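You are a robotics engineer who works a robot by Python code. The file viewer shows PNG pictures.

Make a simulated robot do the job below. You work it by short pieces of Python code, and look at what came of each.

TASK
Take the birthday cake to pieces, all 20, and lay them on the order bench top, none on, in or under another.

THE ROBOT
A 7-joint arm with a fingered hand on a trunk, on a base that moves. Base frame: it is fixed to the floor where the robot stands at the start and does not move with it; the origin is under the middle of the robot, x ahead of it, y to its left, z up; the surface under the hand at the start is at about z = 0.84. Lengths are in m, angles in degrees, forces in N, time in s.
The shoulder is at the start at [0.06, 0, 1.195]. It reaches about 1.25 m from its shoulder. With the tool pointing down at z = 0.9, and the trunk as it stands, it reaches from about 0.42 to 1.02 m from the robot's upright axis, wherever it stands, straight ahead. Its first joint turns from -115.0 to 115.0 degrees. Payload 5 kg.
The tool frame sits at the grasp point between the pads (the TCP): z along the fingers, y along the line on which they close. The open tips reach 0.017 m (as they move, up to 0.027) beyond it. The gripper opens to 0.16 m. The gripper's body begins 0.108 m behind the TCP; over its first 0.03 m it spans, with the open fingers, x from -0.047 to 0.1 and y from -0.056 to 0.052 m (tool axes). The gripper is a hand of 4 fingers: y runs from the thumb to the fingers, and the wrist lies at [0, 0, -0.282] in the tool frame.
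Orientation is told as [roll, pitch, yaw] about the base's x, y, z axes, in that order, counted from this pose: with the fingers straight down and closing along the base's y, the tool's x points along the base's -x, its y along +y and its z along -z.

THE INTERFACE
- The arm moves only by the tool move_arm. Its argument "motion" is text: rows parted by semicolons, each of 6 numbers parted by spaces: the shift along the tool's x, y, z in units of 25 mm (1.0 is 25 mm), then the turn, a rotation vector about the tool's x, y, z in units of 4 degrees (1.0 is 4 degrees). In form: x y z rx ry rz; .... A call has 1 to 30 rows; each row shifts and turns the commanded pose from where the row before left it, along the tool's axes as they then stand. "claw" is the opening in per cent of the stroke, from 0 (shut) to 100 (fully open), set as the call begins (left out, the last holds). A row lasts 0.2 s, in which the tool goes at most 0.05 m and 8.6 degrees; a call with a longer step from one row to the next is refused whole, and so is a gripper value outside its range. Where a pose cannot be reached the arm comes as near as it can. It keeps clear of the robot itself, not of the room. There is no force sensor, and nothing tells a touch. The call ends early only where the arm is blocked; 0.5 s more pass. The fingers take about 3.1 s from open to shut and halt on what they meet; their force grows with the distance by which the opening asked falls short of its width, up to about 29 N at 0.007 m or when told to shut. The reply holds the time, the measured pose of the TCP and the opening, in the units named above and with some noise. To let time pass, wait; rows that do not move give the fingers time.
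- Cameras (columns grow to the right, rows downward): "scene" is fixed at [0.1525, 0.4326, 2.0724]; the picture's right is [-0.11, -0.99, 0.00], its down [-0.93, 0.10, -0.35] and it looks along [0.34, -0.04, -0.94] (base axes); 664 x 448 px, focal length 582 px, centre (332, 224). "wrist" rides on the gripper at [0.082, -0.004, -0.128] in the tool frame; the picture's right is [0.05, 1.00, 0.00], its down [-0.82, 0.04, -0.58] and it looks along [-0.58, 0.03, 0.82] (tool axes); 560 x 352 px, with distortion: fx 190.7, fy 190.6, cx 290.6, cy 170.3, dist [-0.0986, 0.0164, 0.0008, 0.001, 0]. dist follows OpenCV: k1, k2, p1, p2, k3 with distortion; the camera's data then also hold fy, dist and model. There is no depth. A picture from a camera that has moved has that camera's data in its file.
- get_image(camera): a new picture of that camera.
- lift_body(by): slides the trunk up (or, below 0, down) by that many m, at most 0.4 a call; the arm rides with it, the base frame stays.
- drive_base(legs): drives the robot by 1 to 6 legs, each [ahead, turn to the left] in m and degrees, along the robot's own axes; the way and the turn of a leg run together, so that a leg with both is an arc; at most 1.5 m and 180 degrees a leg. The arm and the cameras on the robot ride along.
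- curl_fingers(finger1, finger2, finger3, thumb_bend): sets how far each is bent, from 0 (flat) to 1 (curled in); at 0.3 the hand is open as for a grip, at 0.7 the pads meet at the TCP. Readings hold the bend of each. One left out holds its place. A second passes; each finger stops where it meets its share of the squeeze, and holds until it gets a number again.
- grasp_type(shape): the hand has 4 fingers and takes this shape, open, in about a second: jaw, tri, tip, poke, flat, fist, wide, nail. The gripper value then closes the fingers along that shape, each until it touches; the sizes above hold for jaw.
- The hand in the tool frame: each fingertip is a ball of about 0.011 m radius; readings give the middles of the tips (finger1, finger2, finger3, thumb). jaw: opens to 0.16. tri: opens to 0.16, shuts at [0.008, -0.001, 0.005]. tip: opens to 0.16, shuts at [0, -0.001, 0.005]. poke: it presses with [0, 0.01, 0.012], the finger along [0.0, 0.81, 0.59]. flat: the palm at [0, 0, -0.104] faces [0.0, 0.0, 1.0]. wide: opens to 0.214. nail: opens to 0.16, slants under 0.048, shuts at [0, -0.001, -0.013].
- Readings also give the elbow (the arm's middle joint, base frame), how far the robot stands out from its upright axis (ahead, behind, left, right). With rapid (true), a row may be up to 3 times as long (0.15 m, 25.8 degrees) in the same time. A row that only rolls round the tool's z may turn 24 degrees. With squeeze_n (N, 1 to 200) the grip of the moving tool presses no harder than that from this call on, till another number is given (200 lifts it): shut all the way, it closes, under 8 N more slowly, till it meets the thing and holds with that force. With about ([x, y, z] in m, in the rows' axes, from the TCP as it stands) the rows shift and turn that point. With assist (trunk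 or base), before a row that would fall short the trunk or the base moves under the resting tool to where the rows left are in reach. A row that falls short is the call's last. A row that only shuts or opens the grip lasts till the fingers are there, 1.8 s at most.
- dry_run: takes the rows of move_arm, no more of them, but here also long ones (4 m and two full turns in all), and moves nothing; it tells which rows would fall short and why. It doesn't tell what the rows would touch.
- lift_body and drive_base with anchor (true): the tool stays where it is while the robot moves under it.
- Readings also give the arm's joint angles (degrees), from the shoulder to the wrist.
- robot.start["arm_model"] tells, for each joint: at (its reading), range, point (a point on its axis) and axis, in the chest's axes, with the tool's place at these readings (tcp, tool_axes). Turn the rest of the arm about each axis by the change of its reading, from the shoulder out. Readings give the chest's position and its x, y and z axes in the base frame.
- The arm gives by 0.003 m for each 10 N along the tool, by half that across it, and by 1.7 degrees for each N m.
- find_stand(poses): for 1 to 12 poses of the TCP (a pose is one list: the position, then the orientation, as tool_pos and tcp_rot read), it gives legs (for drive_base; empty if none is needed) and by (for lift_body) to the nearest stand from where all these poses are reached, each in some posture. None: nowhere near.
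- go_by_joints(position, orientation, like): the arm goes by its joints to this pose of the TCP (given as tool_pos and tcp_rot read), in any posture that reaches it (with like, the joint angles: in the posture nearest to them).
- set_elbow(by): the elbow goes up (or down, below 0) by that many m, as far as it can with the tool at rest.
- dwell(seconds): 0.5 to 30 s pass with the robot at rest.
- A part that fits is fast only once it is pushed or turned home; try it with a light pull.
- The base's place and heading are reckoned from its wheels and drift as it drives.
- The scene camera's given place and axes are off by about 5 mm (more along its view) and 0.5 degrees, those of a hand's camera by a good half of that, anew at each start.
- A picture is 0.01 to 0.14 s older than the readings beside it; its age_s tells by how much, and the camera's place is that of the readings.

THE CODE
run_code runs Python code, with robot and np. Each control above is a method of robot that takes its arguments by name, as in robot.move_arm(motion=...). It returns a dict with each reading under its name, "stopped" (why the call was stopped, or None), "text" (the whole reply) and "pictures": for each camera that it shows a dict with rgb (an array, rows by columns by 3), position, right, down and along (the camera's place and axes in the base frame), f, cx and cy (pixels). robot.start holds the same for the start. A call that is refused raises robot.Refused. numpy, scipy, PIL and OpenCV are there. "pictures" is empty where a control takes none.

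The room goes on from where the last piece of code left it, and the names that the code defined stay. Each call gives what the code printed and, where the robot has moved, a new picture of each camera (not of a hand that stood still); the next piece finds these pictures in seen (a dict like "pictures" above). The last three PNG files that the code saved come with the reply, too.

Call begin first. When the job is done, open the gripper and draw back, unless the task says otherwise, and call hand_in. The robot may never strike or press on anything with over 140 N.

Request:
begin()

```text
The code runs in /workdir/runs/start0.
time: 0.0
tool_pos: [0.6624, 0.0954, 1.1901]
tcp_rot: [0.1, 0.0, 0.0]
opening: 0.16
shape: jaw
bend: [0.3, 0.3, 0.3, 0.3]
fingertips: [[0.03, 0.0903, 0.0074], [-0.0004, 0.0903, 0.0076], [-0.0305, 0.0901, 0.0074], [0.0004, -0.0924, 0.0039]]
joint angles: [0.8, 17.2, 11.9, 102.5, -4.0, 60.7, -77.4]
elbow: [0.2472, 0.0062, 1.661]
trunk travel left (down, up): [-0.55, 0.44]
robot x, y, heading: [-0.0037, 0.0022, 0.1]
stands out: [0.72, 0.31, 0.35, 0.35]
chest position: [0.0008, 0.0017, 1.1944]
chest axes: [[1.0, 0.0, -0.0001], [0.0, 1.0, -0.0001], [0.0001, 0.0001, 1.0]]
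at 0 s; pictures: scene, wrist
```

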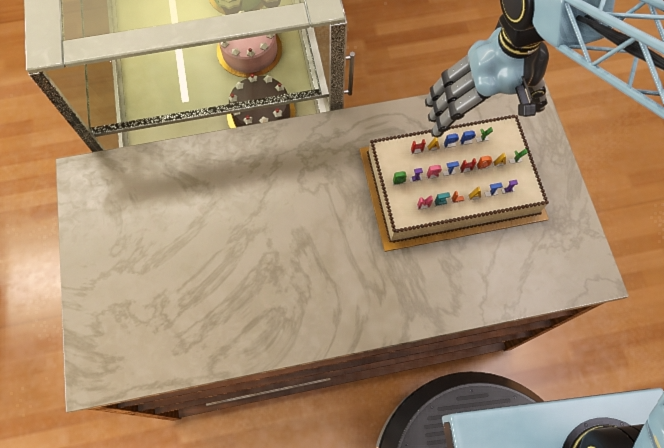

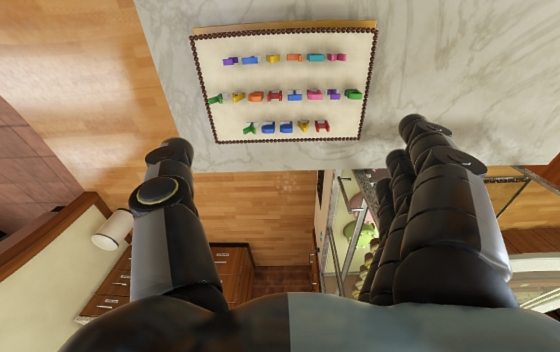

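```python
import cv2, json
from PIL import Image
s=robot.start
print({k:(v if k!='pictures' else None) for k,v in s.items()})
for c,p in s['pictures'].items():
    print(c,{k:v for k,v in p.items() if k!='rgb'})
im=s['pictures']['scene']['rgb']
Image.fromarray(im[95:265,345:565]).resize((1320,1020),Image.LANCZOS).save('a.png')
im=s['pictures']['wrist']['rgb']
Image.fromarray(im[10:160,180:390]).resize((1260,900),Image.LANCZOS).save('b.png')
```

```text
{'stopped': None, 'text': 'time: 0.0\ntool_pos: [0.6624, 0.0954, 1.1901]\ntcp_rot: [0.1, 0.0, 0.0]\nopening: 0.16\nshape: jaw\nbend: [0.3, 0.3, 0.3, 0.3]\nfingertips: [[0.03, 0.0903, 0.0074], [-0.0004, 0.0903, 0.0076], [-0.0305, 0.0901, 0.0074], [0.0004, -0.0924, 0.0039]]\njoint angles: [0.8, 17.2, 11.9, 102.5, -4.0, 60.7, -77.4]\nelbow: [0.2472, 0.0062, 1.661]\ntrunk travel left (down, up): [-0.55, 0.44]\nrobot x, y, heading: [-0.0037, 0.0022, 0.1]\nstands out: [0.72, 0.31, 0.35, 0.35]\nchest position: [0.0008, 0.0017, 1.1944]\nchest axes: [[1.0, 0.0, -0.0001], [0.0, 1.0, -0.0001], [0.0001, 0.0001, 1.0]]', 'time': 0.0, 'tool_pos': [0.6624, 0.0954, 1.1901], 'tcp_rot': [0.1, 0.0, 0.0], 'opening': 0.16, 'shape': 'jaw', 'bend': [0.3, 0.3, 0.3, 0.3], 'fingertips': [[0.03, 0.0903, 0.0074], [-0.0004, 0.0903, 0.0076], [-0.0305, 0.0901, 0.0074], [0.0004, -0.0924, 0.0039]], 'joint angles': [0.8, 17.2, 11.9, 102.5, -4.0, 60.7, -77.4], 'elbow': [0.2472, 0.0062, 1.661], 'trunk travel left (down, up)': [-0.55, 0.44], 'robot x, y, heading': [-0.0037, 0.0022, 0.1], 'stands out': [0.72, 0.31, 0.35, 0.35], 'chest position': [0.0008, 0.0017, 1.1944], 'chest axes': [[1.0, 0.0, -0.0001], [0.0, 1.0, -0.0001], [0.0001, 0.0001, 1.0]], 'pictures': None, 'arm_model': {'at': [0.77, 17.24, 11.95, 102.45, -4.02, 60.71, -77.39], 'range': [[-112.0, 112.0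], [-18.0, 155.0], [-147.0, 147.0], [2.0, 147.0], [-164.0, 164.0], [-115.0, 115.0], [-172.0, 172.0]], 'point': [[0.0599, -0.0001, -0.0999], [0.0599, -0.0001, 0.0001], [0.1043, -0.0007, 0.1431], [0.2483, 0.0062, 0.4643], [0.3951, 0.036, 0.4298], [0.6618, 0.0957, 0.2766], [0.6618, 0.0958, 0.2066]], 'axis': [[0.0001, 0.0001, -1.0], [0.0135, 0.9999, 0.0001], [0.2963, -0.0041, 0.9551], [-0.1845, 0.9809, 0.0614], [0.8512, 0.1907, -0.489], [-0.2184, 0.9759, 0.0003], [0.0001, 0.0004, -1.0]], 'slides': [False, False, False, False, False, False, False], 'tcp': [0.6618, 0.0958, -0.0051], 'tool_axes': [[-1.0, 0.0, -0.0001], [0.0, 1.0, 0.0004], [0.0001, 0.0004, -1.0]]}}
scene {'position': array([0.1525, 0.4326, 2.0724]), 'right': array([-0.1117, -0.9937,  0.    ]), 'down': array([-0.9319,  0.1048, -0.3472]), 'along': array([ 0.345 , -0.0388, -0.9378]), 'f': 581.7, 'cx': 332.0, 'cy': 224.0, 'age_s': 0.09}
wrist {'position': array([0.5798, 0.0938, 1.3173]), 'right': array([-0.0508,  0.9987,  0.001 ]), 'down': array([0.8156, 0.0409, 0.5772]), 'along': array([ 0.5764,  0.0301, -0.8166]), 'f': 190.7, 'cx': 290.6, 'cy': 170.3, 'fy': 190.6, 'dist': array([-0.0986,  0.0164,  0.0008,  0.001 ,  0.    ]), 'model': 'radial', 'age_s': 0.089}
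at 0 s; pictures: a.png, b.png
```

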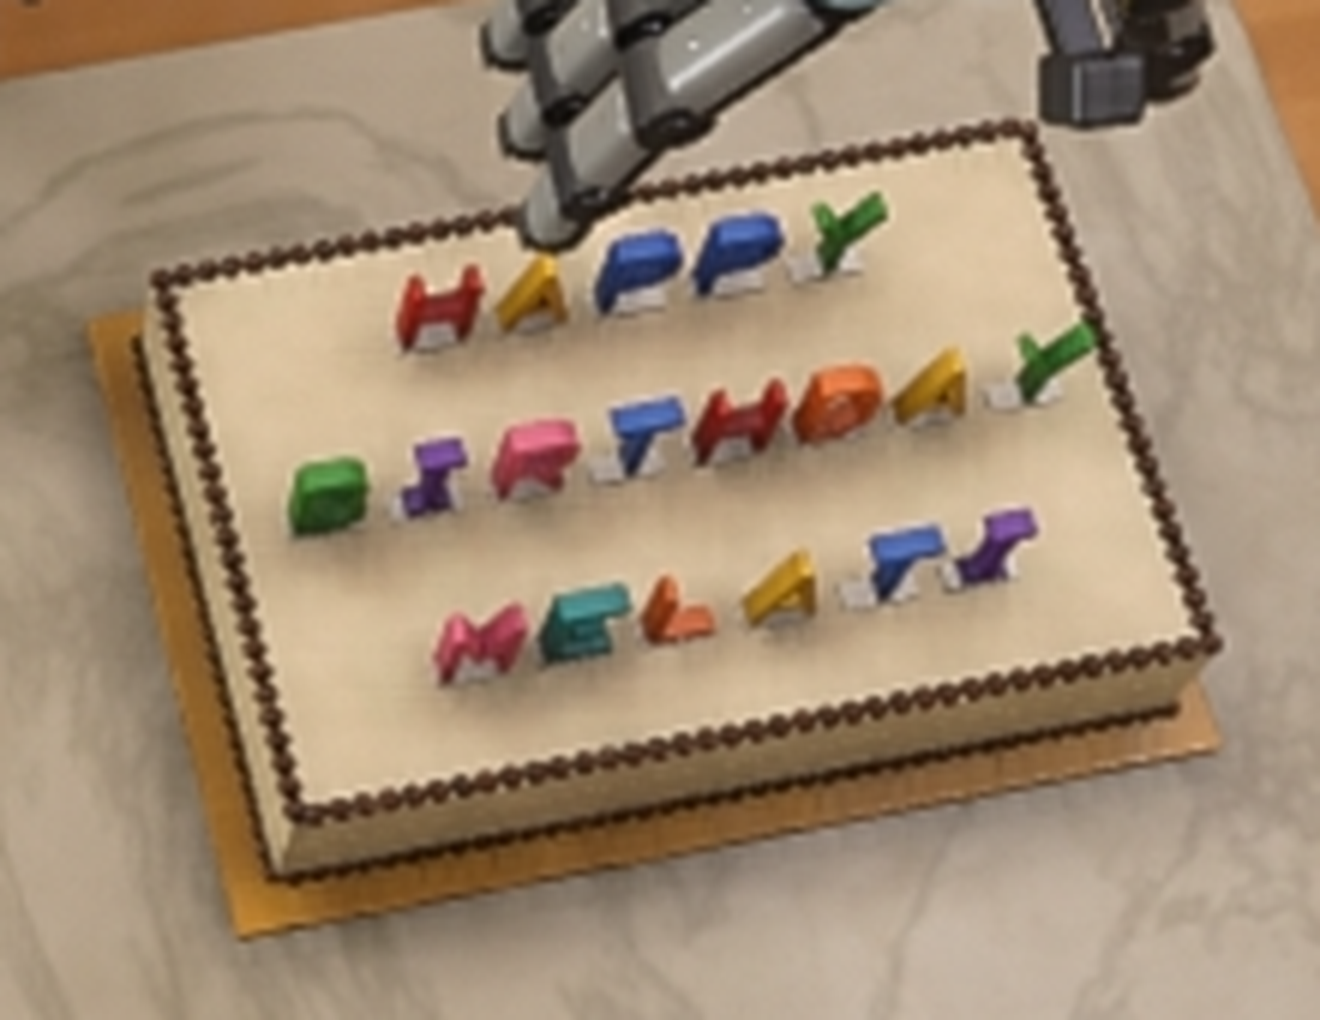

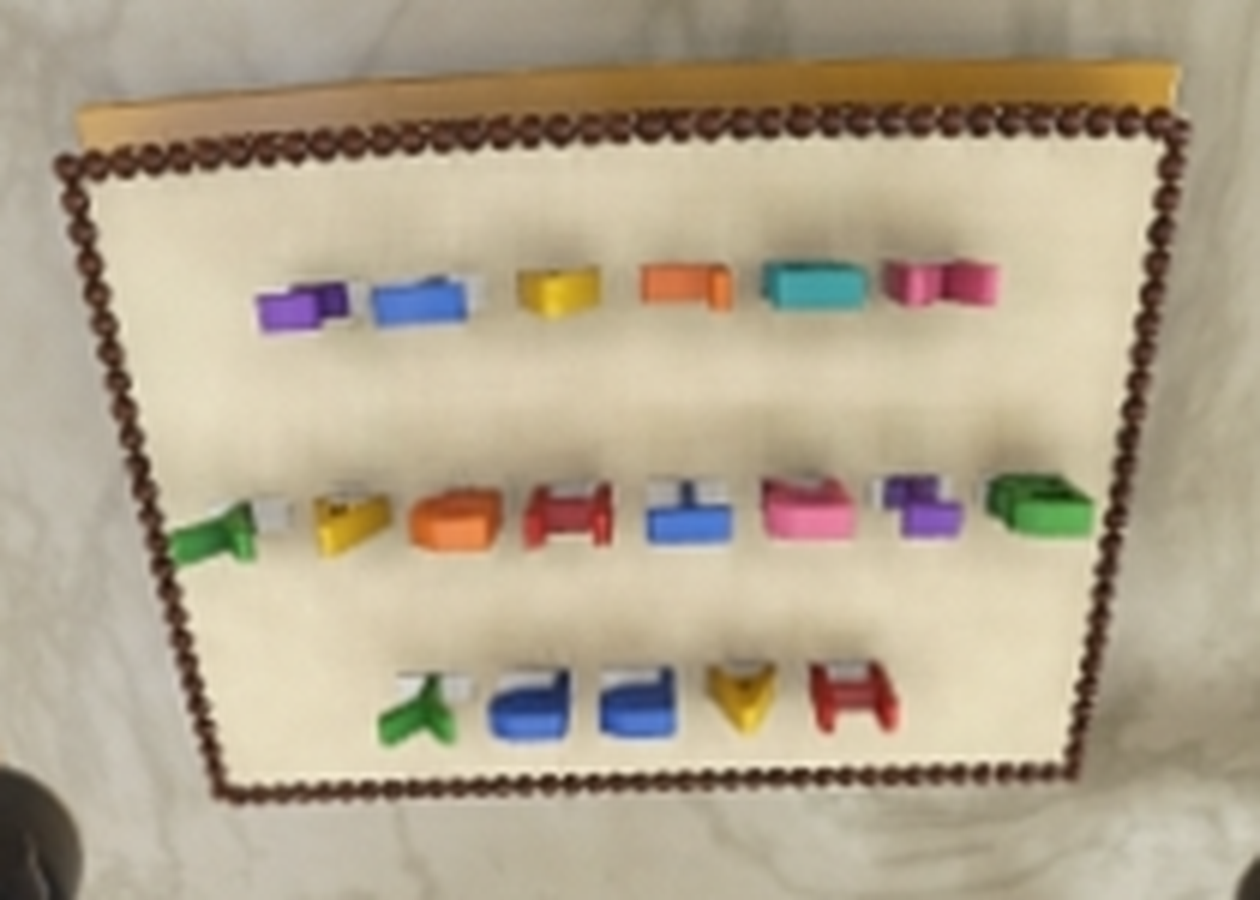

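```python
from scipy.spatial.transform import Rotation as Rot
R0=np.diag([-1.,1,-1])
def rpy2R(r): return Rot.from_euler('xyz',r,degrees=True).as_matrix()@R0
def R2rpy(R): return Rot.from_matrix(R@R0.T).as_euler('xyz',degrees=True)
def ray(p,u,v):
    if 'dist' in p:
        K=np.array([[p['f'],0,p['cx']],[0,p['fy'],p['cy']],[0,0,1]])
        x,y=cv2.undistortPointsIter(np.array([[[u,v]]],float),K,np.array(p['dist']),None,None,(3,100,1e-9))[0,0]
    else: x,y=(u-p['cx'])/p['f'],(v-p['cy'])/p['f']
    d=x*np.array(p['right'])+y*np.array(p['down'])+np.array(p['along'])
    return np.array(p['position']),d/np.linalg.norm(d)
def onz(p,u,v,z):
    o,d=ray(p,u,v); return o+d*(z-o[2])/d[2]
def proj(p,X):
    X=np.atleast_2d(X)-p['position']
    x=X@p['right']/(X@p['along']); y=X@p['down']/(X@p['along'])
    if 'dist' in p:
        k1,k2,p1,p2,k3=p['dist']; r2=x*x+y*y; g=1+k1*r2+k2*r2**2+k3*r2**3
        x,y=x*g+2*p1*x*y+p2*(r2+2*x*x), y*g+p1*(r2+2*y*y)+2*p2*x*y
        return np.c_[x*p['f']+p['cx'],y*p['fy']+p['cy']]
    return np.c_[x*p['f']+p['cx'],y*p['f']+p['cy']]
def tri(obs):
    A=np.zeros((3,3));b=np.zeros(3);rs=[]
    for p,u,v in obs:
        o,d=ray(p,u,v);M=np.eye(3)-np.outer(d,d);A+=M;b+=M@o;rs.append((o,M))
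    X=np.linalg.solve(A,b)
    return X,[round(float(np.linalg.norm(M@(X-o))),4) for o,M in rs]
S0=s['pictures']['scene'];W0=s['pictures']['wrist']
def sc(x,y): return (S0,345+(x+.5)/6-.5,95+(y+.5)/6-.5)
def wr(x,y): return (W0,180+(x+.5)/6-.5,10+(y+.5)/6-.5)
for n,a,b in [('top FL',(162,280),(1072,772)),('top FR',(1025,128),(225,797)),('top NR',(1212,640),(68,165)),('top NL',(297,815),(1178,124)),('board NL',(240,938),(1178,63)),('board NR',(1222,746),(78,107)),
  ('E top',(598,593),(820,290)),('T top',(648,408),(690,527)),('T2 top',(908,538),(420,307)),('I top',(440,448),(932,522))]:
    print(n,tri([sc(*a),wr(*b)]))
for uv in [(56,158),(67,411),(627,297),(548,85)]: print(onz(S0,*uv,0.84))
for sh in ['tip','nail']:
    r=robot.grasp_type(shape=sh); print(sh,r['bend'],r['fingertips'],r['opening'])
    for c in [50,30,20,10,0]:
        r=robot.move_arm(motion='0 0 0 0 0 0',claw=c); print(c,r['time'],r['bend'],r['fingertips'],r['opening'])
```

```text
top FL (array([0.77514018, 0.27149602, 0.89313166]), [0.0011, 0.0011])
top FR (array([ 0.86217623, -0.11933157,  0.78474518]), [0.0047, 0.0047])
top NR (array([ 0.57553428, -0.07971836,  0.92500619]), [0.0036, 0.0036])
top NL (array([0.5511608 , 0.25209222, 0.90175594]), [0.0032, 0.0032])
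board NL (array([0.52770587, 0.27083708, 0.83872233]), [0.0027, 0.0027])
board NR (array([ 0.55747608, -0.10260538,  0.85912702]), [0.0038, 0.0038])
E top (array([0.60454496, 0.14177309, 0.94894215]), [0.0038, 0.0038])
T top (array([0.6772224 , 0.10888227, 0.93927004]), [0.0041, 0.0041])
T2 top (array([0.61305168, 0.02910877, 0.95214787]), [0.0043, 0.0043])
I top (array([0.67082836, 0.18647259, 0.93805438]), [0.0033, 0.0033])
[0.84350094 1.0098259  0.84      ]
[0.26559976 0.95822565 0.84      ]
[ 0.3677493  -0.23245252  0.84      ]
[ 0.9111201  -0.19140107  0.84      ]
tip [0.03, 0.3, 0.03, 0.25] [[0.0314, 0.1228, -0.0147], [-0.0004, 0.0903, 0.0076], [-0.0307, 0.123, -0.0144], [-0.0002, -0.0928, 0.0043]] 0.16
50 3.2 [0.02, 0.51, 0.02, 0.5] [[0.0298, 0.1242, -0.0157], [0.0004, 0.0496, 0.0065], [-0.0296, 0.1242, -0.0153], [-0.0001, -0.0521, 0.004]] 0.078
30 4.5 [0.01, 0.6, 0.01, 0.59] [[0.03, 0.1239, -0.0137], [0.0003, 0.0309, 0.006], [-0.0295, 0.1242, -0.0142], [-0.0004, -0.0355, 0.0035]] 0.0447
20 5.6 [0.02, 0.63, 0.02, 0.62] [[0.0297, 0.1227, -0.0135], [0.0002, 0.0255, 0.0067], [-0.0294, 0.1237, -0.0132], [-0.0004, -0.0275, 0.0035]] 0.03
10 6.7 [0.05, 0.7, 0.05, 0.66] [[0.0293, 0.12, -0.0101], [0.0001, 0.0125, 0.0043], [-0.0298, 0.1202, -0.0105], [0.0001, -0.0171, 0.0027]] 0.0136
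0 7.8 [0.02, 0.71, 0.02, 0.7] [[0.0294, 0.1233, -0.0136], [0.0003, 0.0075, 0.0063], [-0.0307, 0.1241, -0.0141], [0.0005, -0.0117, 0.0033]] 0.0001
nail [0.02, 0.33, 0.02, 0.32] [[0.0299, 0.1239, -0.015], [-0.0005, 0.0834, 0.0089], [-0.0296, 0.1241, -0.0147], [-0.0004, -0.0837, 0.0087]] 0.16
50 11.0 [0.02, 0.5, 0.02, 0.49] [[0.0299, 0.1239, -0.015], [-0.0001, 0.0498, 0.006], [-0.0296, 0.1241, -0.0147], [0.0004, -0.0534, 0.0036]] 0.0805
30 12.7 [0.01, 0.63, 0.01, 0.46] [[0.0298, 0.124, -0.0134], [0.0007, 0.0342, -0.0113], [-0.0301, 0.1239, -0.0146], [0.0007, -0.0371, -0.0127]] 0.048
20 14.2 [0.03, 0.67, 0.03, 0.52] [[0.0298, 0.1222, -0.0128], [-0.0002, 0.0253, -0.0113], [-0.0303, 0.122, -0.0134], [-0.0004, -0.0277, -0.0149]] 0.0303
10 15.5 [0.02, 0.72, 0.02, 0.56] [[0.0293, 0.124, -0.0145], [-0.0005, 0.0174, -0.0125], [-0.0299, 0.1241, -0.0146], [-0.0003, -0.0221, -0.014]] 0.0155
0 16.8 [0.04, 0.76, 0.04, 0.85] [[0.0301, 0.1219, -0.0127], [-0.0001, 0.006, -0.0117], [-0.0301, 0.1225, -0.0121], [-0.0004, -0.0126, -0.0141]] 0.0001
at 17 s; pictures: scene, wrist
```

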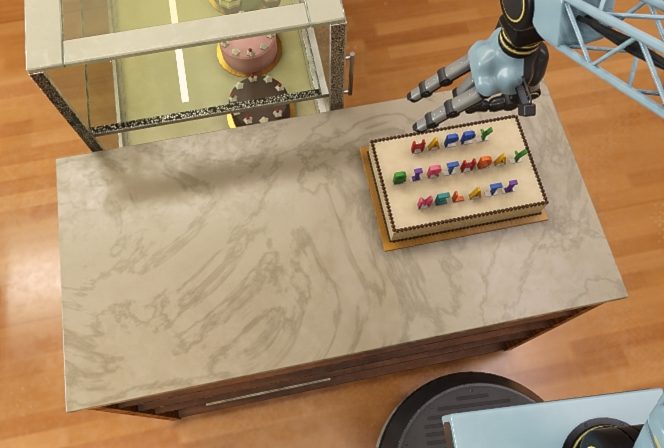

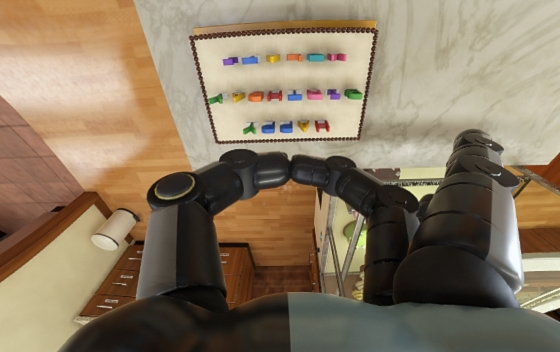

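```python
last=robot.grasp_type(shape='tip')
CP=np.array(last['tool_pos']);CR=rpy2R(last['tcp_rot'])
def sync(r=None):
    global CP,CR
    r=r or last
    CP=np.array(r['tool_pos']);CR=rpy2R(r['tcp_rot'])
def mkrows(P0,Ra,P1,Rb,step=0.035,astep=7.0,nmin=1):
    rv=Rot.from_matrix(Ra.T@Rb).as_rotvec()
    n=int(max(nmin,np.ceil(np.linalg.norm(P1-P0)/step),np.ceil(np.degrees(np.linalg.norm(rv))/astep)))
    rows=[];Rc=Ra.copy()
    for i in range(n):
        d=Rc.T@((P1-P0)/n)
        rows.append(np.r_[d/0.025,np.degrees(rv)/n/4]); Rc=Rc@Rot.from_rotvec(rv/n).as_matrix()
    return rows
def txt(rows): return '; '.join(' '.join('%.5f'%v for v in r) for r in rows)
def goto(P=None,R=None,step=0.035,astep=7.0,pad=0,verbose=True,**kw):
    global CP,CR,last
    P=CP.copy() if P is None else np.array(P,float)
    R=CR.copy() if R is None else (np.array(R) if np.ndim(R)==2 else rpy2R(R))
    rows=mkrows(CP,CR,P,R,step,astep)+[np.zeros(6)]*pad
    for i in range(0,len(rows),30):
        last=robot.move_arm(motion=txt(rows[i:i+30]),**kw)
        if last['stopped']: break
    CP,CR=P,R
    e=np.array(last['tool_pos'])-P; ea=np.degrees(Rot.from_matrix(R.T@rpy2R(last['tcp_rot'])).magnitude())
    if verbose or last['stopped']: print('t',last['time'],'pos',last['tool_pos'],'rot',last['tcp_rot'],'err',np.round(e*1000,1),round(ea,1),'open',last['opening'],last['stopped'] or '')
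    if last['stopped']:
        print(last['text']); sync(); raise RuntimeError('stopped')
    return last
def pic(c='wrist'): return robot.get_image(camera=c)['pictures'][c]
def crop(p,box,k,name):
    x0,y0,x1,y1=box
    Image.fromarray(p['rgb'][y0:y1,x0:x1]).resize(((x1-x0)*k,(y1-y0)*k),Image.LANCZOS).save(name)
V=[]
goto([0.55,0.09,1.12],[0,0,0]); robot.dwell(seconds=0.5); V.append(pic())
goto([0.50,0.09,1.04],[0,0,0]); robot.dwell(seconds=0.5); V.append(pic())
goto([0.68,0.09,1.04],[0,0,0]); robot.dwell(seconds=0.5); V.append(pic())
print(last['text'])
for i,p in enumerate(V): crop(p,(0,0,560,352),3,f'v{i}.png')
```

```text
t 18.9 pos [0.5484, 0.0877, 1.1209] rot [0.0, -0.3, 0.0] err [-1.6 -2.3  0.9] 0.3 open 0.1598 
t 20.6 pos [0.502, 0.0886, 1.0388] rot [-0.1, 0.0, 0.0] err [ 2.  -1.4 -1.2] 0.1 open 0.1598 
t 22.8 pos [0.6819, 0.0892, 1.0402] rot [-0.1, 0.3, -0.1] err [ 1.9 -0.8  0.2] 0.3 open 0.1598 
time: 22.8
tool_pos: [0.6819, 0.0892, 1.0402]
tcp_rot: [-0.1, 0.3, -0.1]
opening: 0.1598
shape: tip
bend: [0.03, 0.3, 0.03, 0.3]
fingertips: [[0.0298, 0.1215, -0.0129], [0.001, 0.0895, 0.0059], [-0.029, 0.122, -0.0138], [0.0002, -0.0929, 0.0042]]
joint angles: [0.7, 28.3, 11.2, 107.0, -7.4, 45.7, -75.6]
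elbow: [0.3339, 0.005, 1.6163]
joints allow a turn about the tool's z of: [300.0, -140.0]
trunk travel left (down, up): [-0.55, 0.44]
robot x, y, heading: [-0.0037, 0.0022, 0.1]
stands out: [0.745, 0.31, 0.35, 0.35]
chest position: [0.0006, 0.0017, 1.1944]
chest axes: [[1.0, 0.0, 0.0001], [0.0, 1.0, -0.0001], [-0.0001, 0.0001, 1.0]]
at 23 s; pictures: scene, wrist, v0.png, v1.png, v2.png
```

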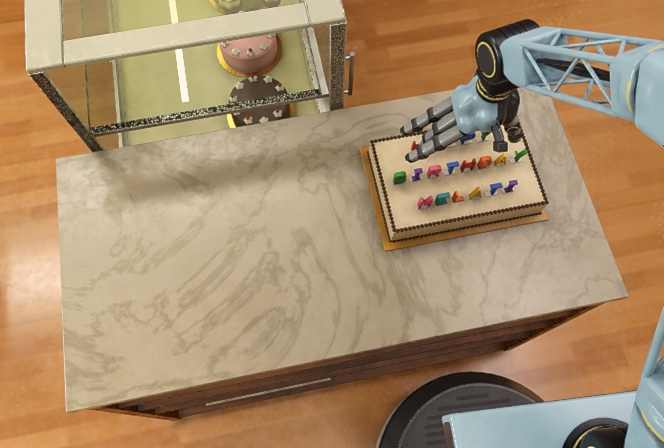

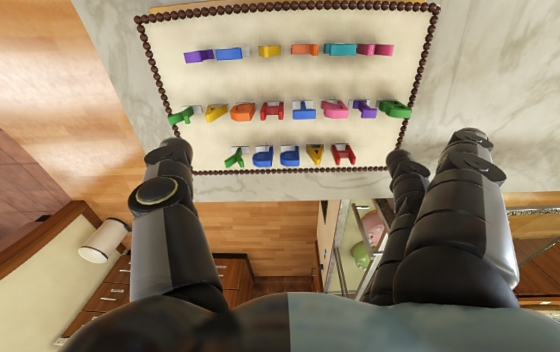

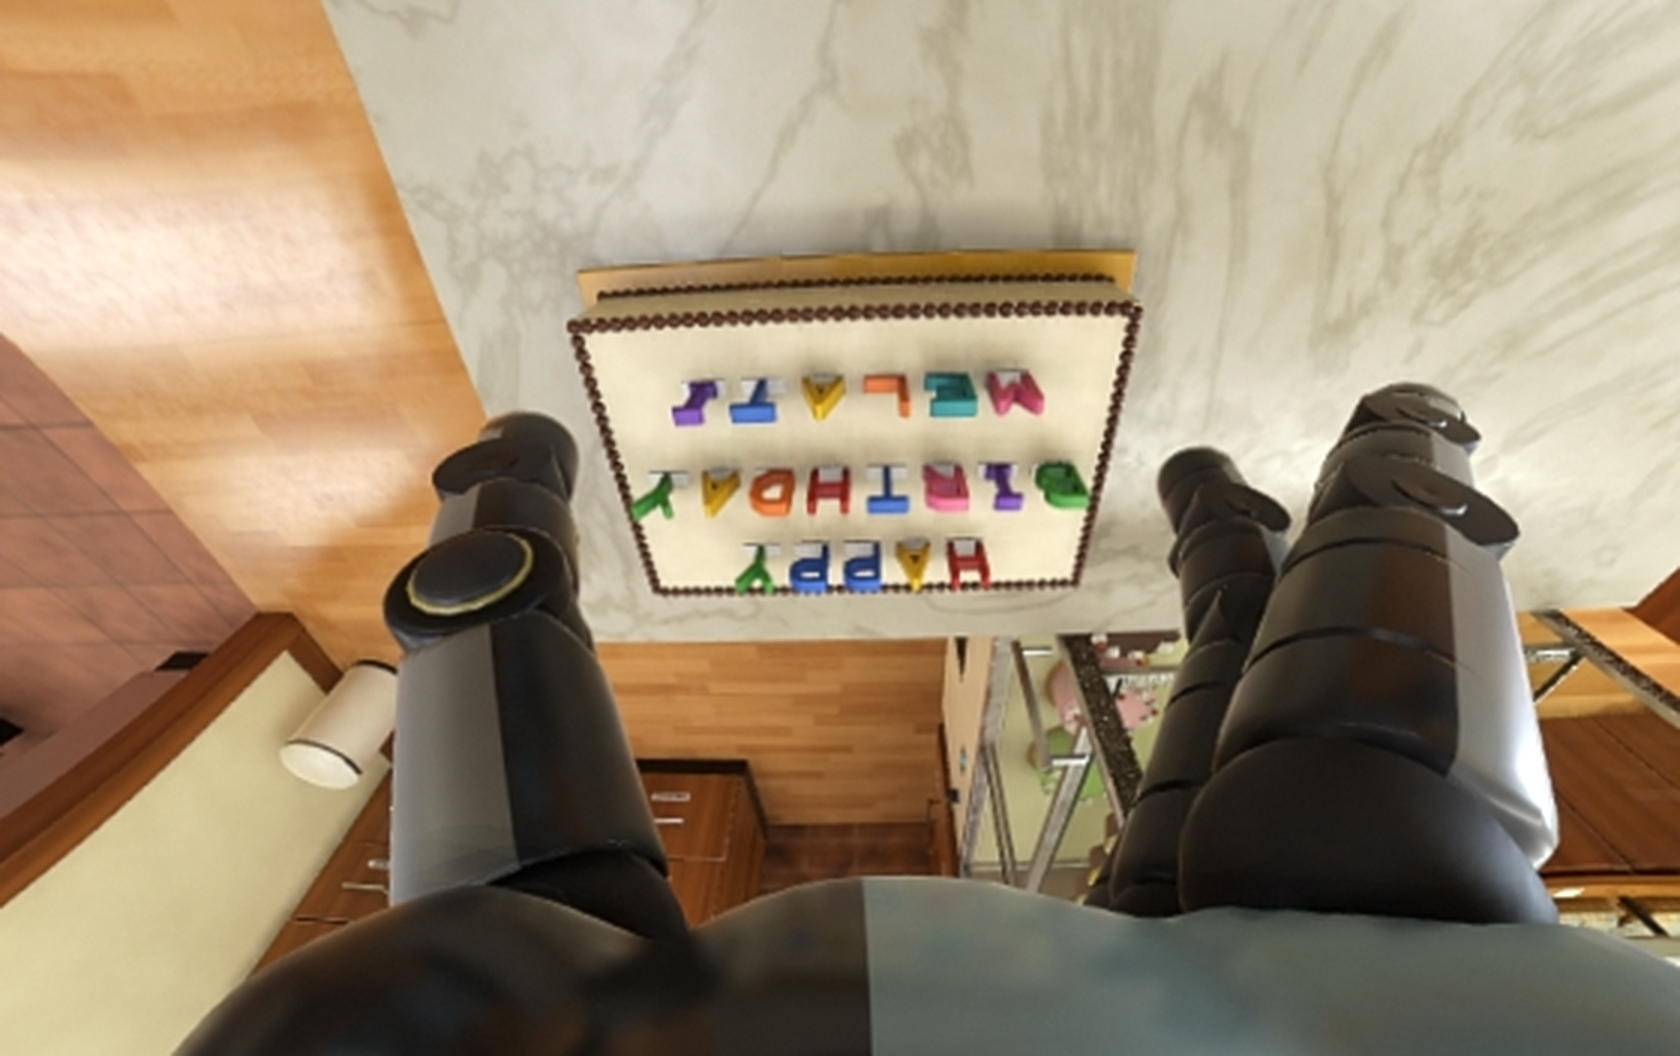

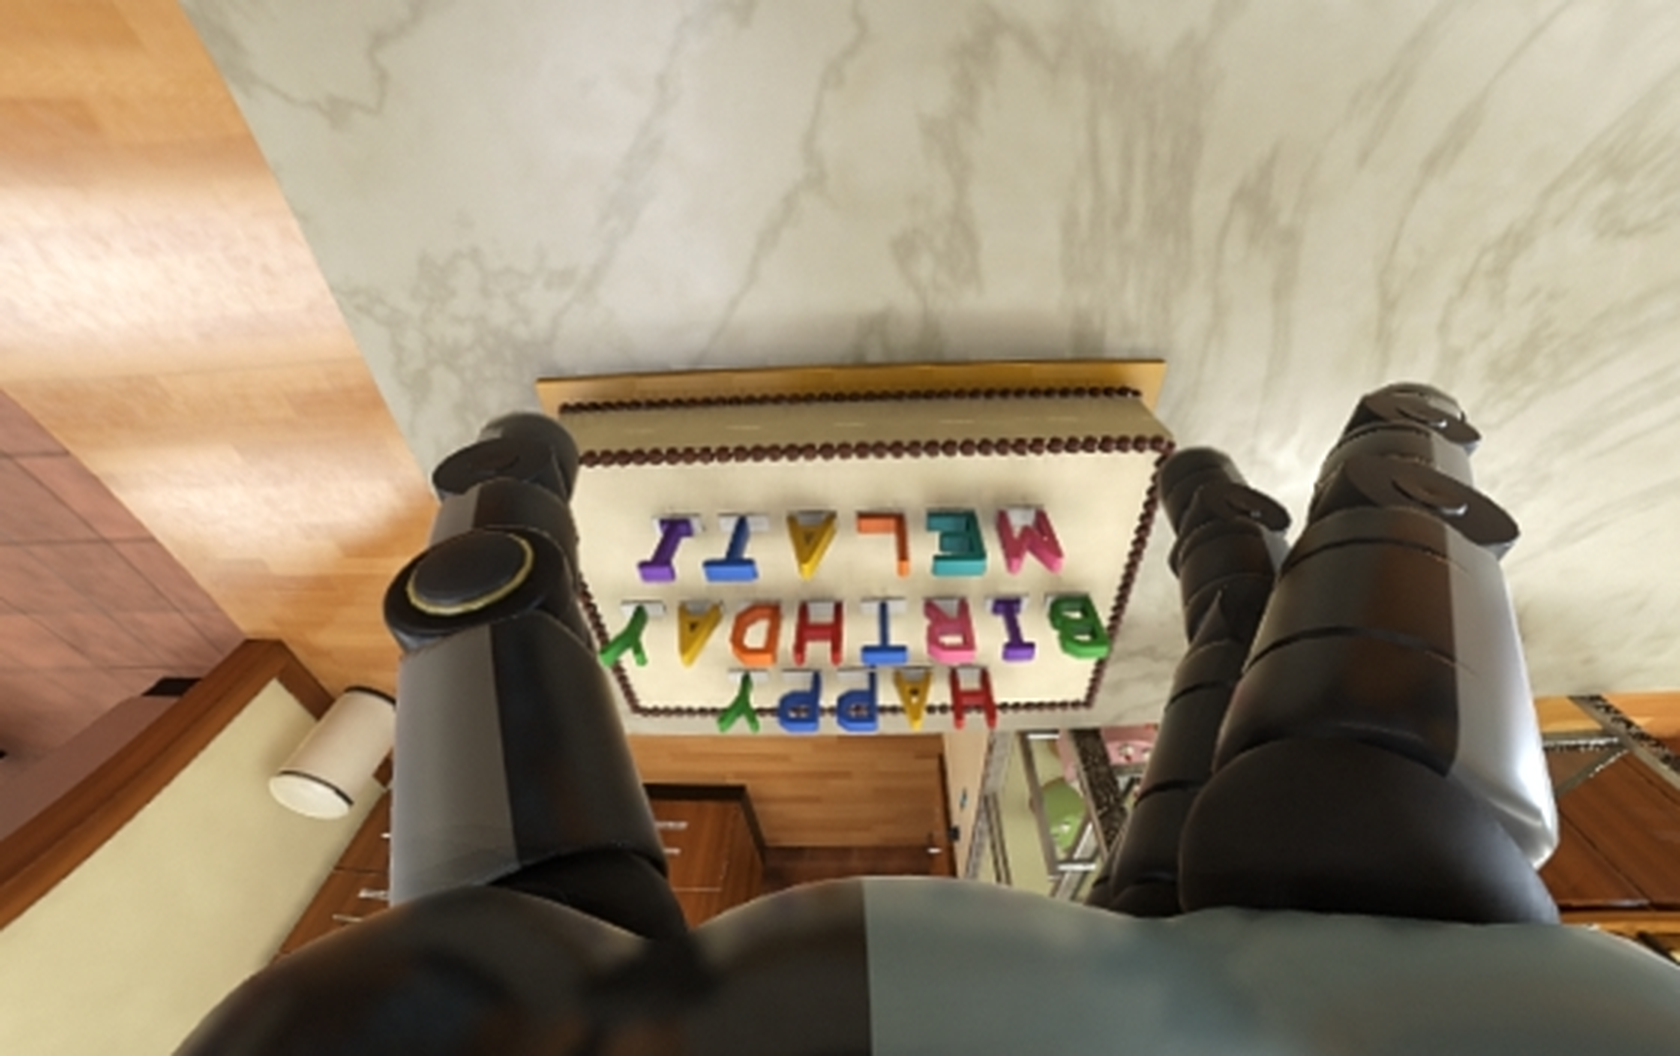

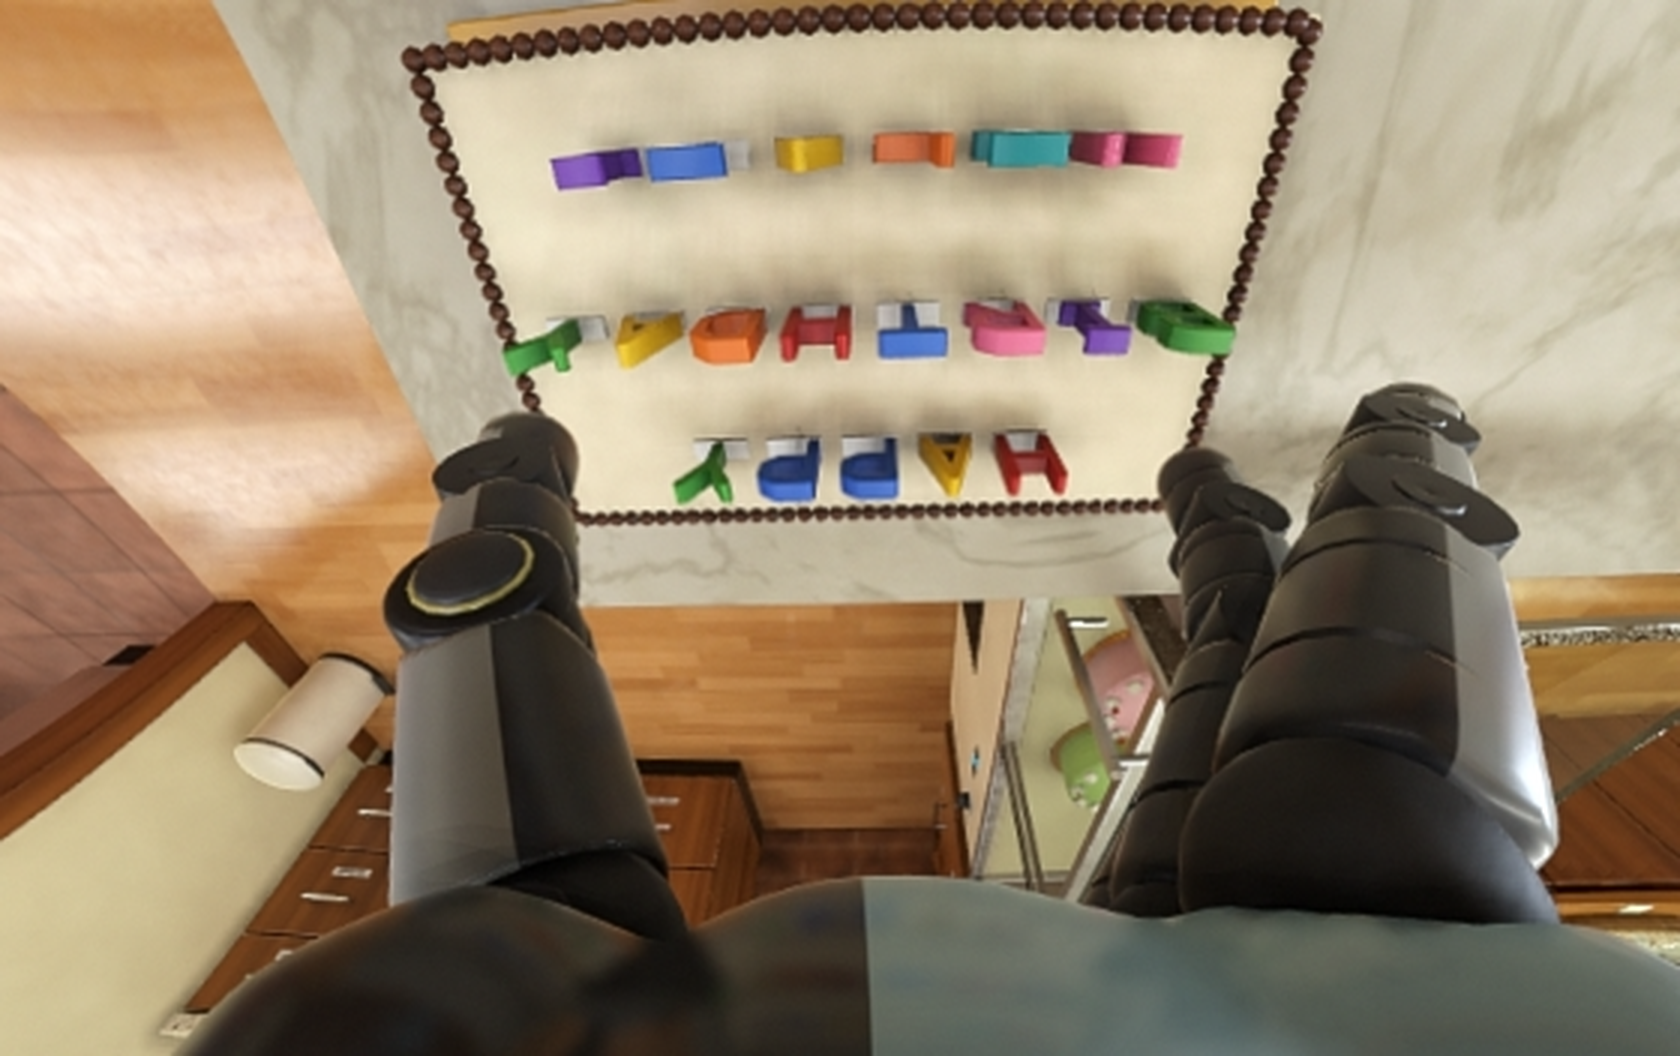

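```python
def v(i,x,y,k=3): return (V[i],(x+.5)/k-.5,(y+.5)/k-.5)
for n,o in [('top NR',[v(0,574,326),v(2,413,58),wr(68,165)]),('top NL',[v(0,1136,309),v(1,1168,444),v(2,1308,22),wr(1178,124)]),
 ('top FR',[v(0,657,592),v(1,640,711),wr(225,797)]),('top FL',[v(0,1076,583),v(1,1090,705),wr(1072,772)]),
 ('board NR',[v(0,579,271),v(1,538,380),v(2,449,25)]),('board NL',[v(0,1134,251),v(1,1164,360)]),
 ('T1 top',[v(0,887,506),v(1,884,657),v(2,912,346)]),('T2 top',[v(0,753,413),v(1,731,573),v(2,686,163)]),('I2 top',[v(0,689,417),v(1,658,573),v(2,580,173)]),('E top',[v(0,953,408),v(1,959,567),v(2,1030,149)]),('I1 top',[v(0,1008,503),v(1,1019,653),v(2,1107,342)]),
 ('T1 foot nl',[v(0,907,465),v(1,905,599),v(2,939,302)]),('T1 foot nr',[v(0,866,465),v(1,861,600),v(2,879,304)]),
 ('A0 top',[v(0,916,587),v(1,917,724),v(2,954,489)])]:
    X,e=tri(o);print(n,X.round(4),e)
goto([0.52,0.09,1.04],[0,0,0],verbose=False)
goto([0.53,0.09,0.98],[0,-15,0]); robot.dwell(seconds=0.5); V.append(pic())
crop(V[3],(130,60,430,260),5,'v0.png')
```

```text
top NR [ 0.5766 -0.092   0.9083] [0.0002, 0.0015, 0.0014]
top NL [0.5497 0.2466 0.9075] [0.0011, 0.0006, 0.0004, 0.0012]
top FR [ 0.7943 -0.0731  0.909 ] [0.0015, 0.0011, 0.0005]
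top FL [0.7657 0.2638 0.91  ] [0.0013, 0.0008, 0.0005]
board NR [ 0.5593 -0.1154  0.8415] [0.0008, 0.0002, 0.0008]
board NL [0.5254 0.2614 0.8483] [0.0004, 0.0004]
T1 top [0.6738 0.1049 0.9477] [0.0015, 0.0007, 0.001]
T2 top [0.6122 0.0236 0.9499] [0.0016, 0.001, 0.0007]
I2 top [ 0.616  -0.0143  0.9489] [0.0009, 0.0005, 0.0004]
E top [0.6026 0.1377 0.9499] [0.0013, 0.0006, 0.0011]
I1 top [0.6668 0.1818 0.9482] [0.0015, 0.0005, 0.0013]
T1 foot nl [0.6667 0.1187 0.9069] [0.0013, 0.001, 0.0011]
T1 foot nr [0.669  0.0913 0.9065] [0.002, 0.0011, 0.0017]
A0 top [0.7416 0.1305 0.9462] [0.0008, 0.0001, 0.0008]
t 25.7 pos [0.5303, 0.0905, 0.9806] rot [-0.2, -15.0, -0.2] err [0.3 0.5 0.6] 0.3 open 0.1598
at 26 s; pictures: scene, wrist, v0.png
```

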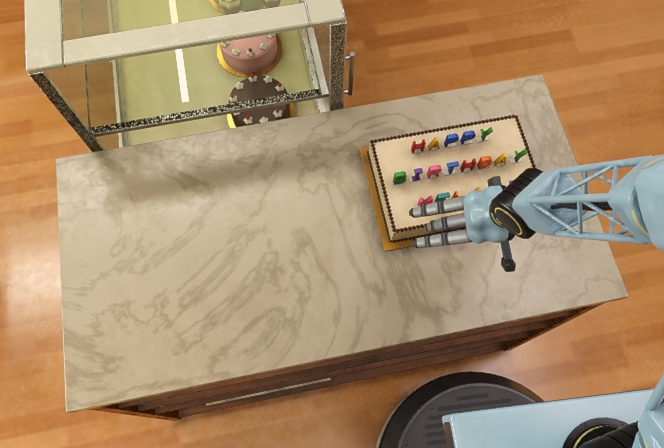

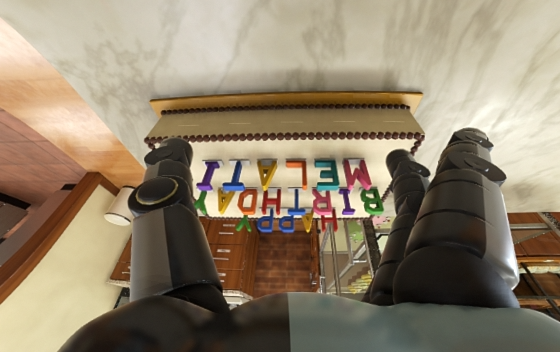

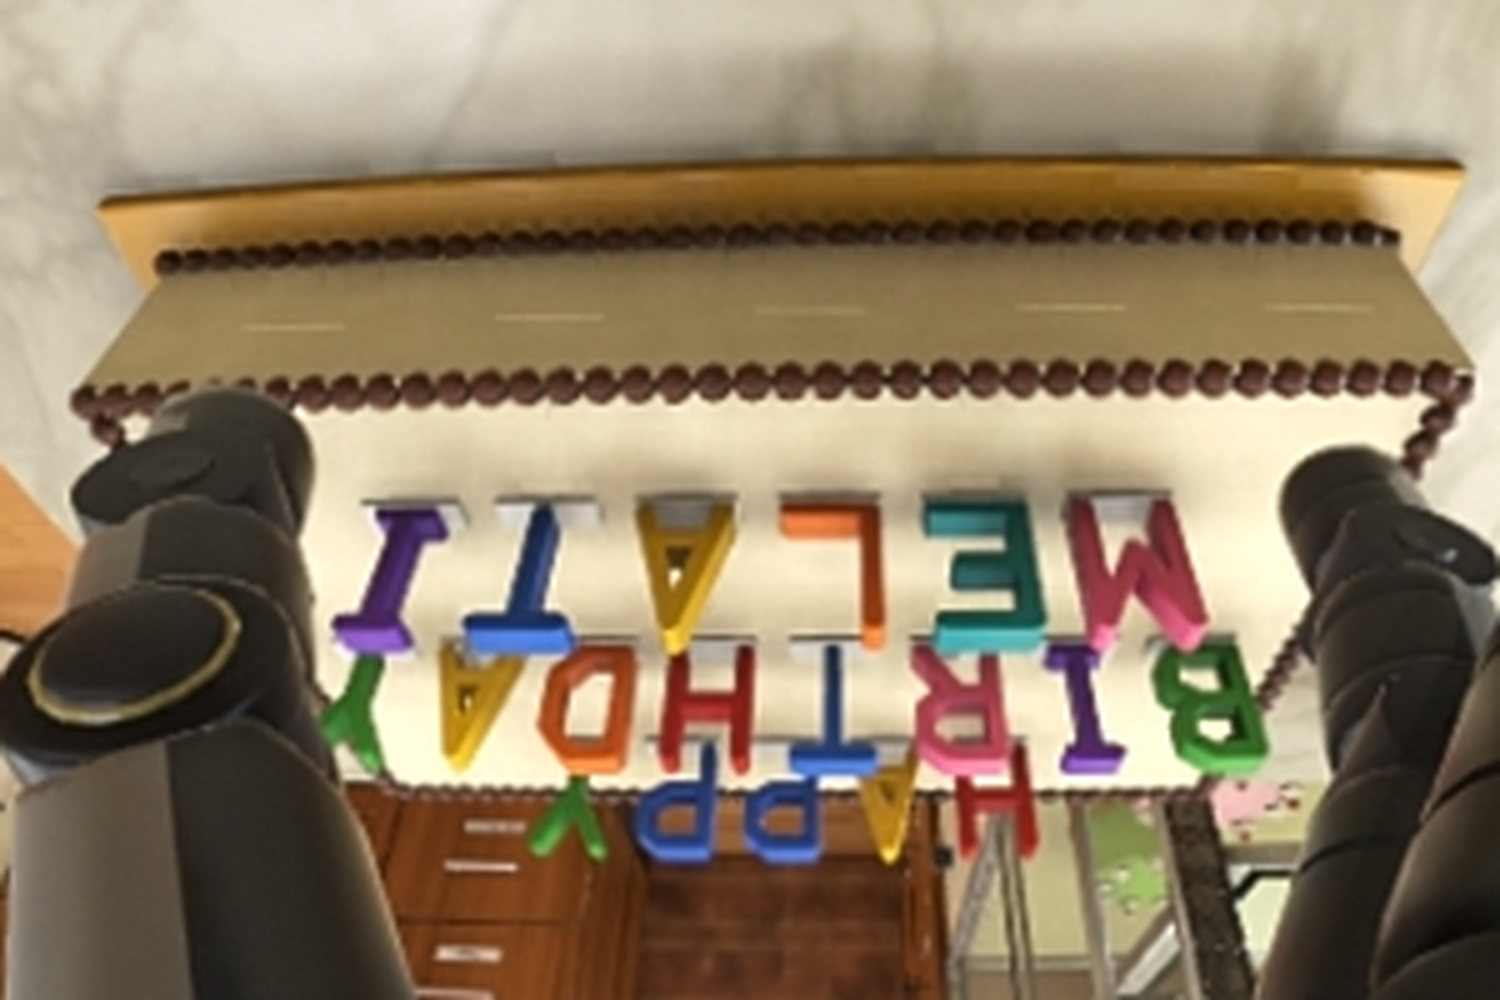

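```python
YAW=4.7
C0=np.array([0.6716,0.0863,0]);U=np.array([np.cos(np.radians(YAW)),np.sin(np.radians(YAW)),0]);W=np.array([-U[1],U[0],0]);Z=np.array([0,0,1.])
def ck(u,w,z): return C0+u*U+w*W+z*Z
def unck(X): X=np.array(X)-C0; return np.array([X@U,X@W,X[2]])
def rect(p,u,k=5000):
    ws=np.arange(0.165,-0.165,-1/k);zs=np.arange(0.96,0.895,-1/k)
    ww,zz=np.meshgrid(ws,zs);X=C0+u*U+ww.reshape(-1,1)*W+zz.reshape(-1,1)*Z
    q=proj(p,X).astype(np.float32).reshape(*ww.shape,2)
    im=cv2.remap(p['rgb'],q[...,0],q[...,1],cv2.INTER_CUBIC)
    for w in np.arange(-0.16,0.161,0.02):
        x=int((0.165-w)*k);cv2.line(im,(x,0),(x,14),(0,0,0),1);cv2.putText(im,'%d'%round(w*1000),(x-12,28),0,0.45,(0,0,0),1)
    for z in np.arange(0.90,0.951,0.01):
        y=int((0.96-z)*k);cv2.line(im,(0,y),(im.shape[1],y),(90,90,90),1);cv2.putText(im,'%d'%round(z*1000),(2,y-2),0,0.45,(0,0,0),1)
    return im
Image.fromarray(np.vstack([rect(V[3],0.0725-0.006),rect(V[3],0.004-0.006),rect(V[3],-0.0643-0.006)])).save('a.png')
goto([0.55,0.09,1.06],[0,0,0],verbose=False)
RG=rpy2R([0,0,-90+YAW])
goto(ck(0.004,0.038,1.04),RG,claw=20); last=robot.dwell(seconds=1.5); V.append(pic())
print(last['text'])
crop(V[-1],(0,0,560,352),3,'v0.png')
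```

```text
t 30.5 pos [0.6722, 0.1254, 1.0386] rot [-0.1, -0.3, -85.5] err [-0.3  0.9 -1.4] 0.4 open 0.0312 
time: 32.0
tool_pos: [0.672, 0.1254, 1.0388]
tcp_rot: [0.1, -0.2, -85.3]
opening: 0.032
shape: tip
bend: [0.02, 0.62, 0.02, 0.62]
fingertips: [[0.0299, 0.1235, -0.0146], [0.0003, 0.0267, 0.0068], [-0.0299, 0.1236, -0.0154], [0.0003, -0.0285, 0.004]]
joint angles: [-16.5, 27.7, -6.1, 107.6, 3.5, 44.9, 3.9]
elbow: [0.3217, 0.0712, 1.6163]
trunk travel left (down, up): [-0.55, 0.44]
robot x, y, heading: [-0.0037, 0.0022, 0.1]
stands out: [0.815, 0.31, 0.35, 0.35]
chest position: [0.0008, 0.0018, 1.1943]
chest axes: [[1.0, 0.0, -0.0001], [0.0, 1.0, -0.0001], [0.0001, 0.0001, 1.0]]
at 32 s; pictures: scene, wrist, a.png, v0.png
```

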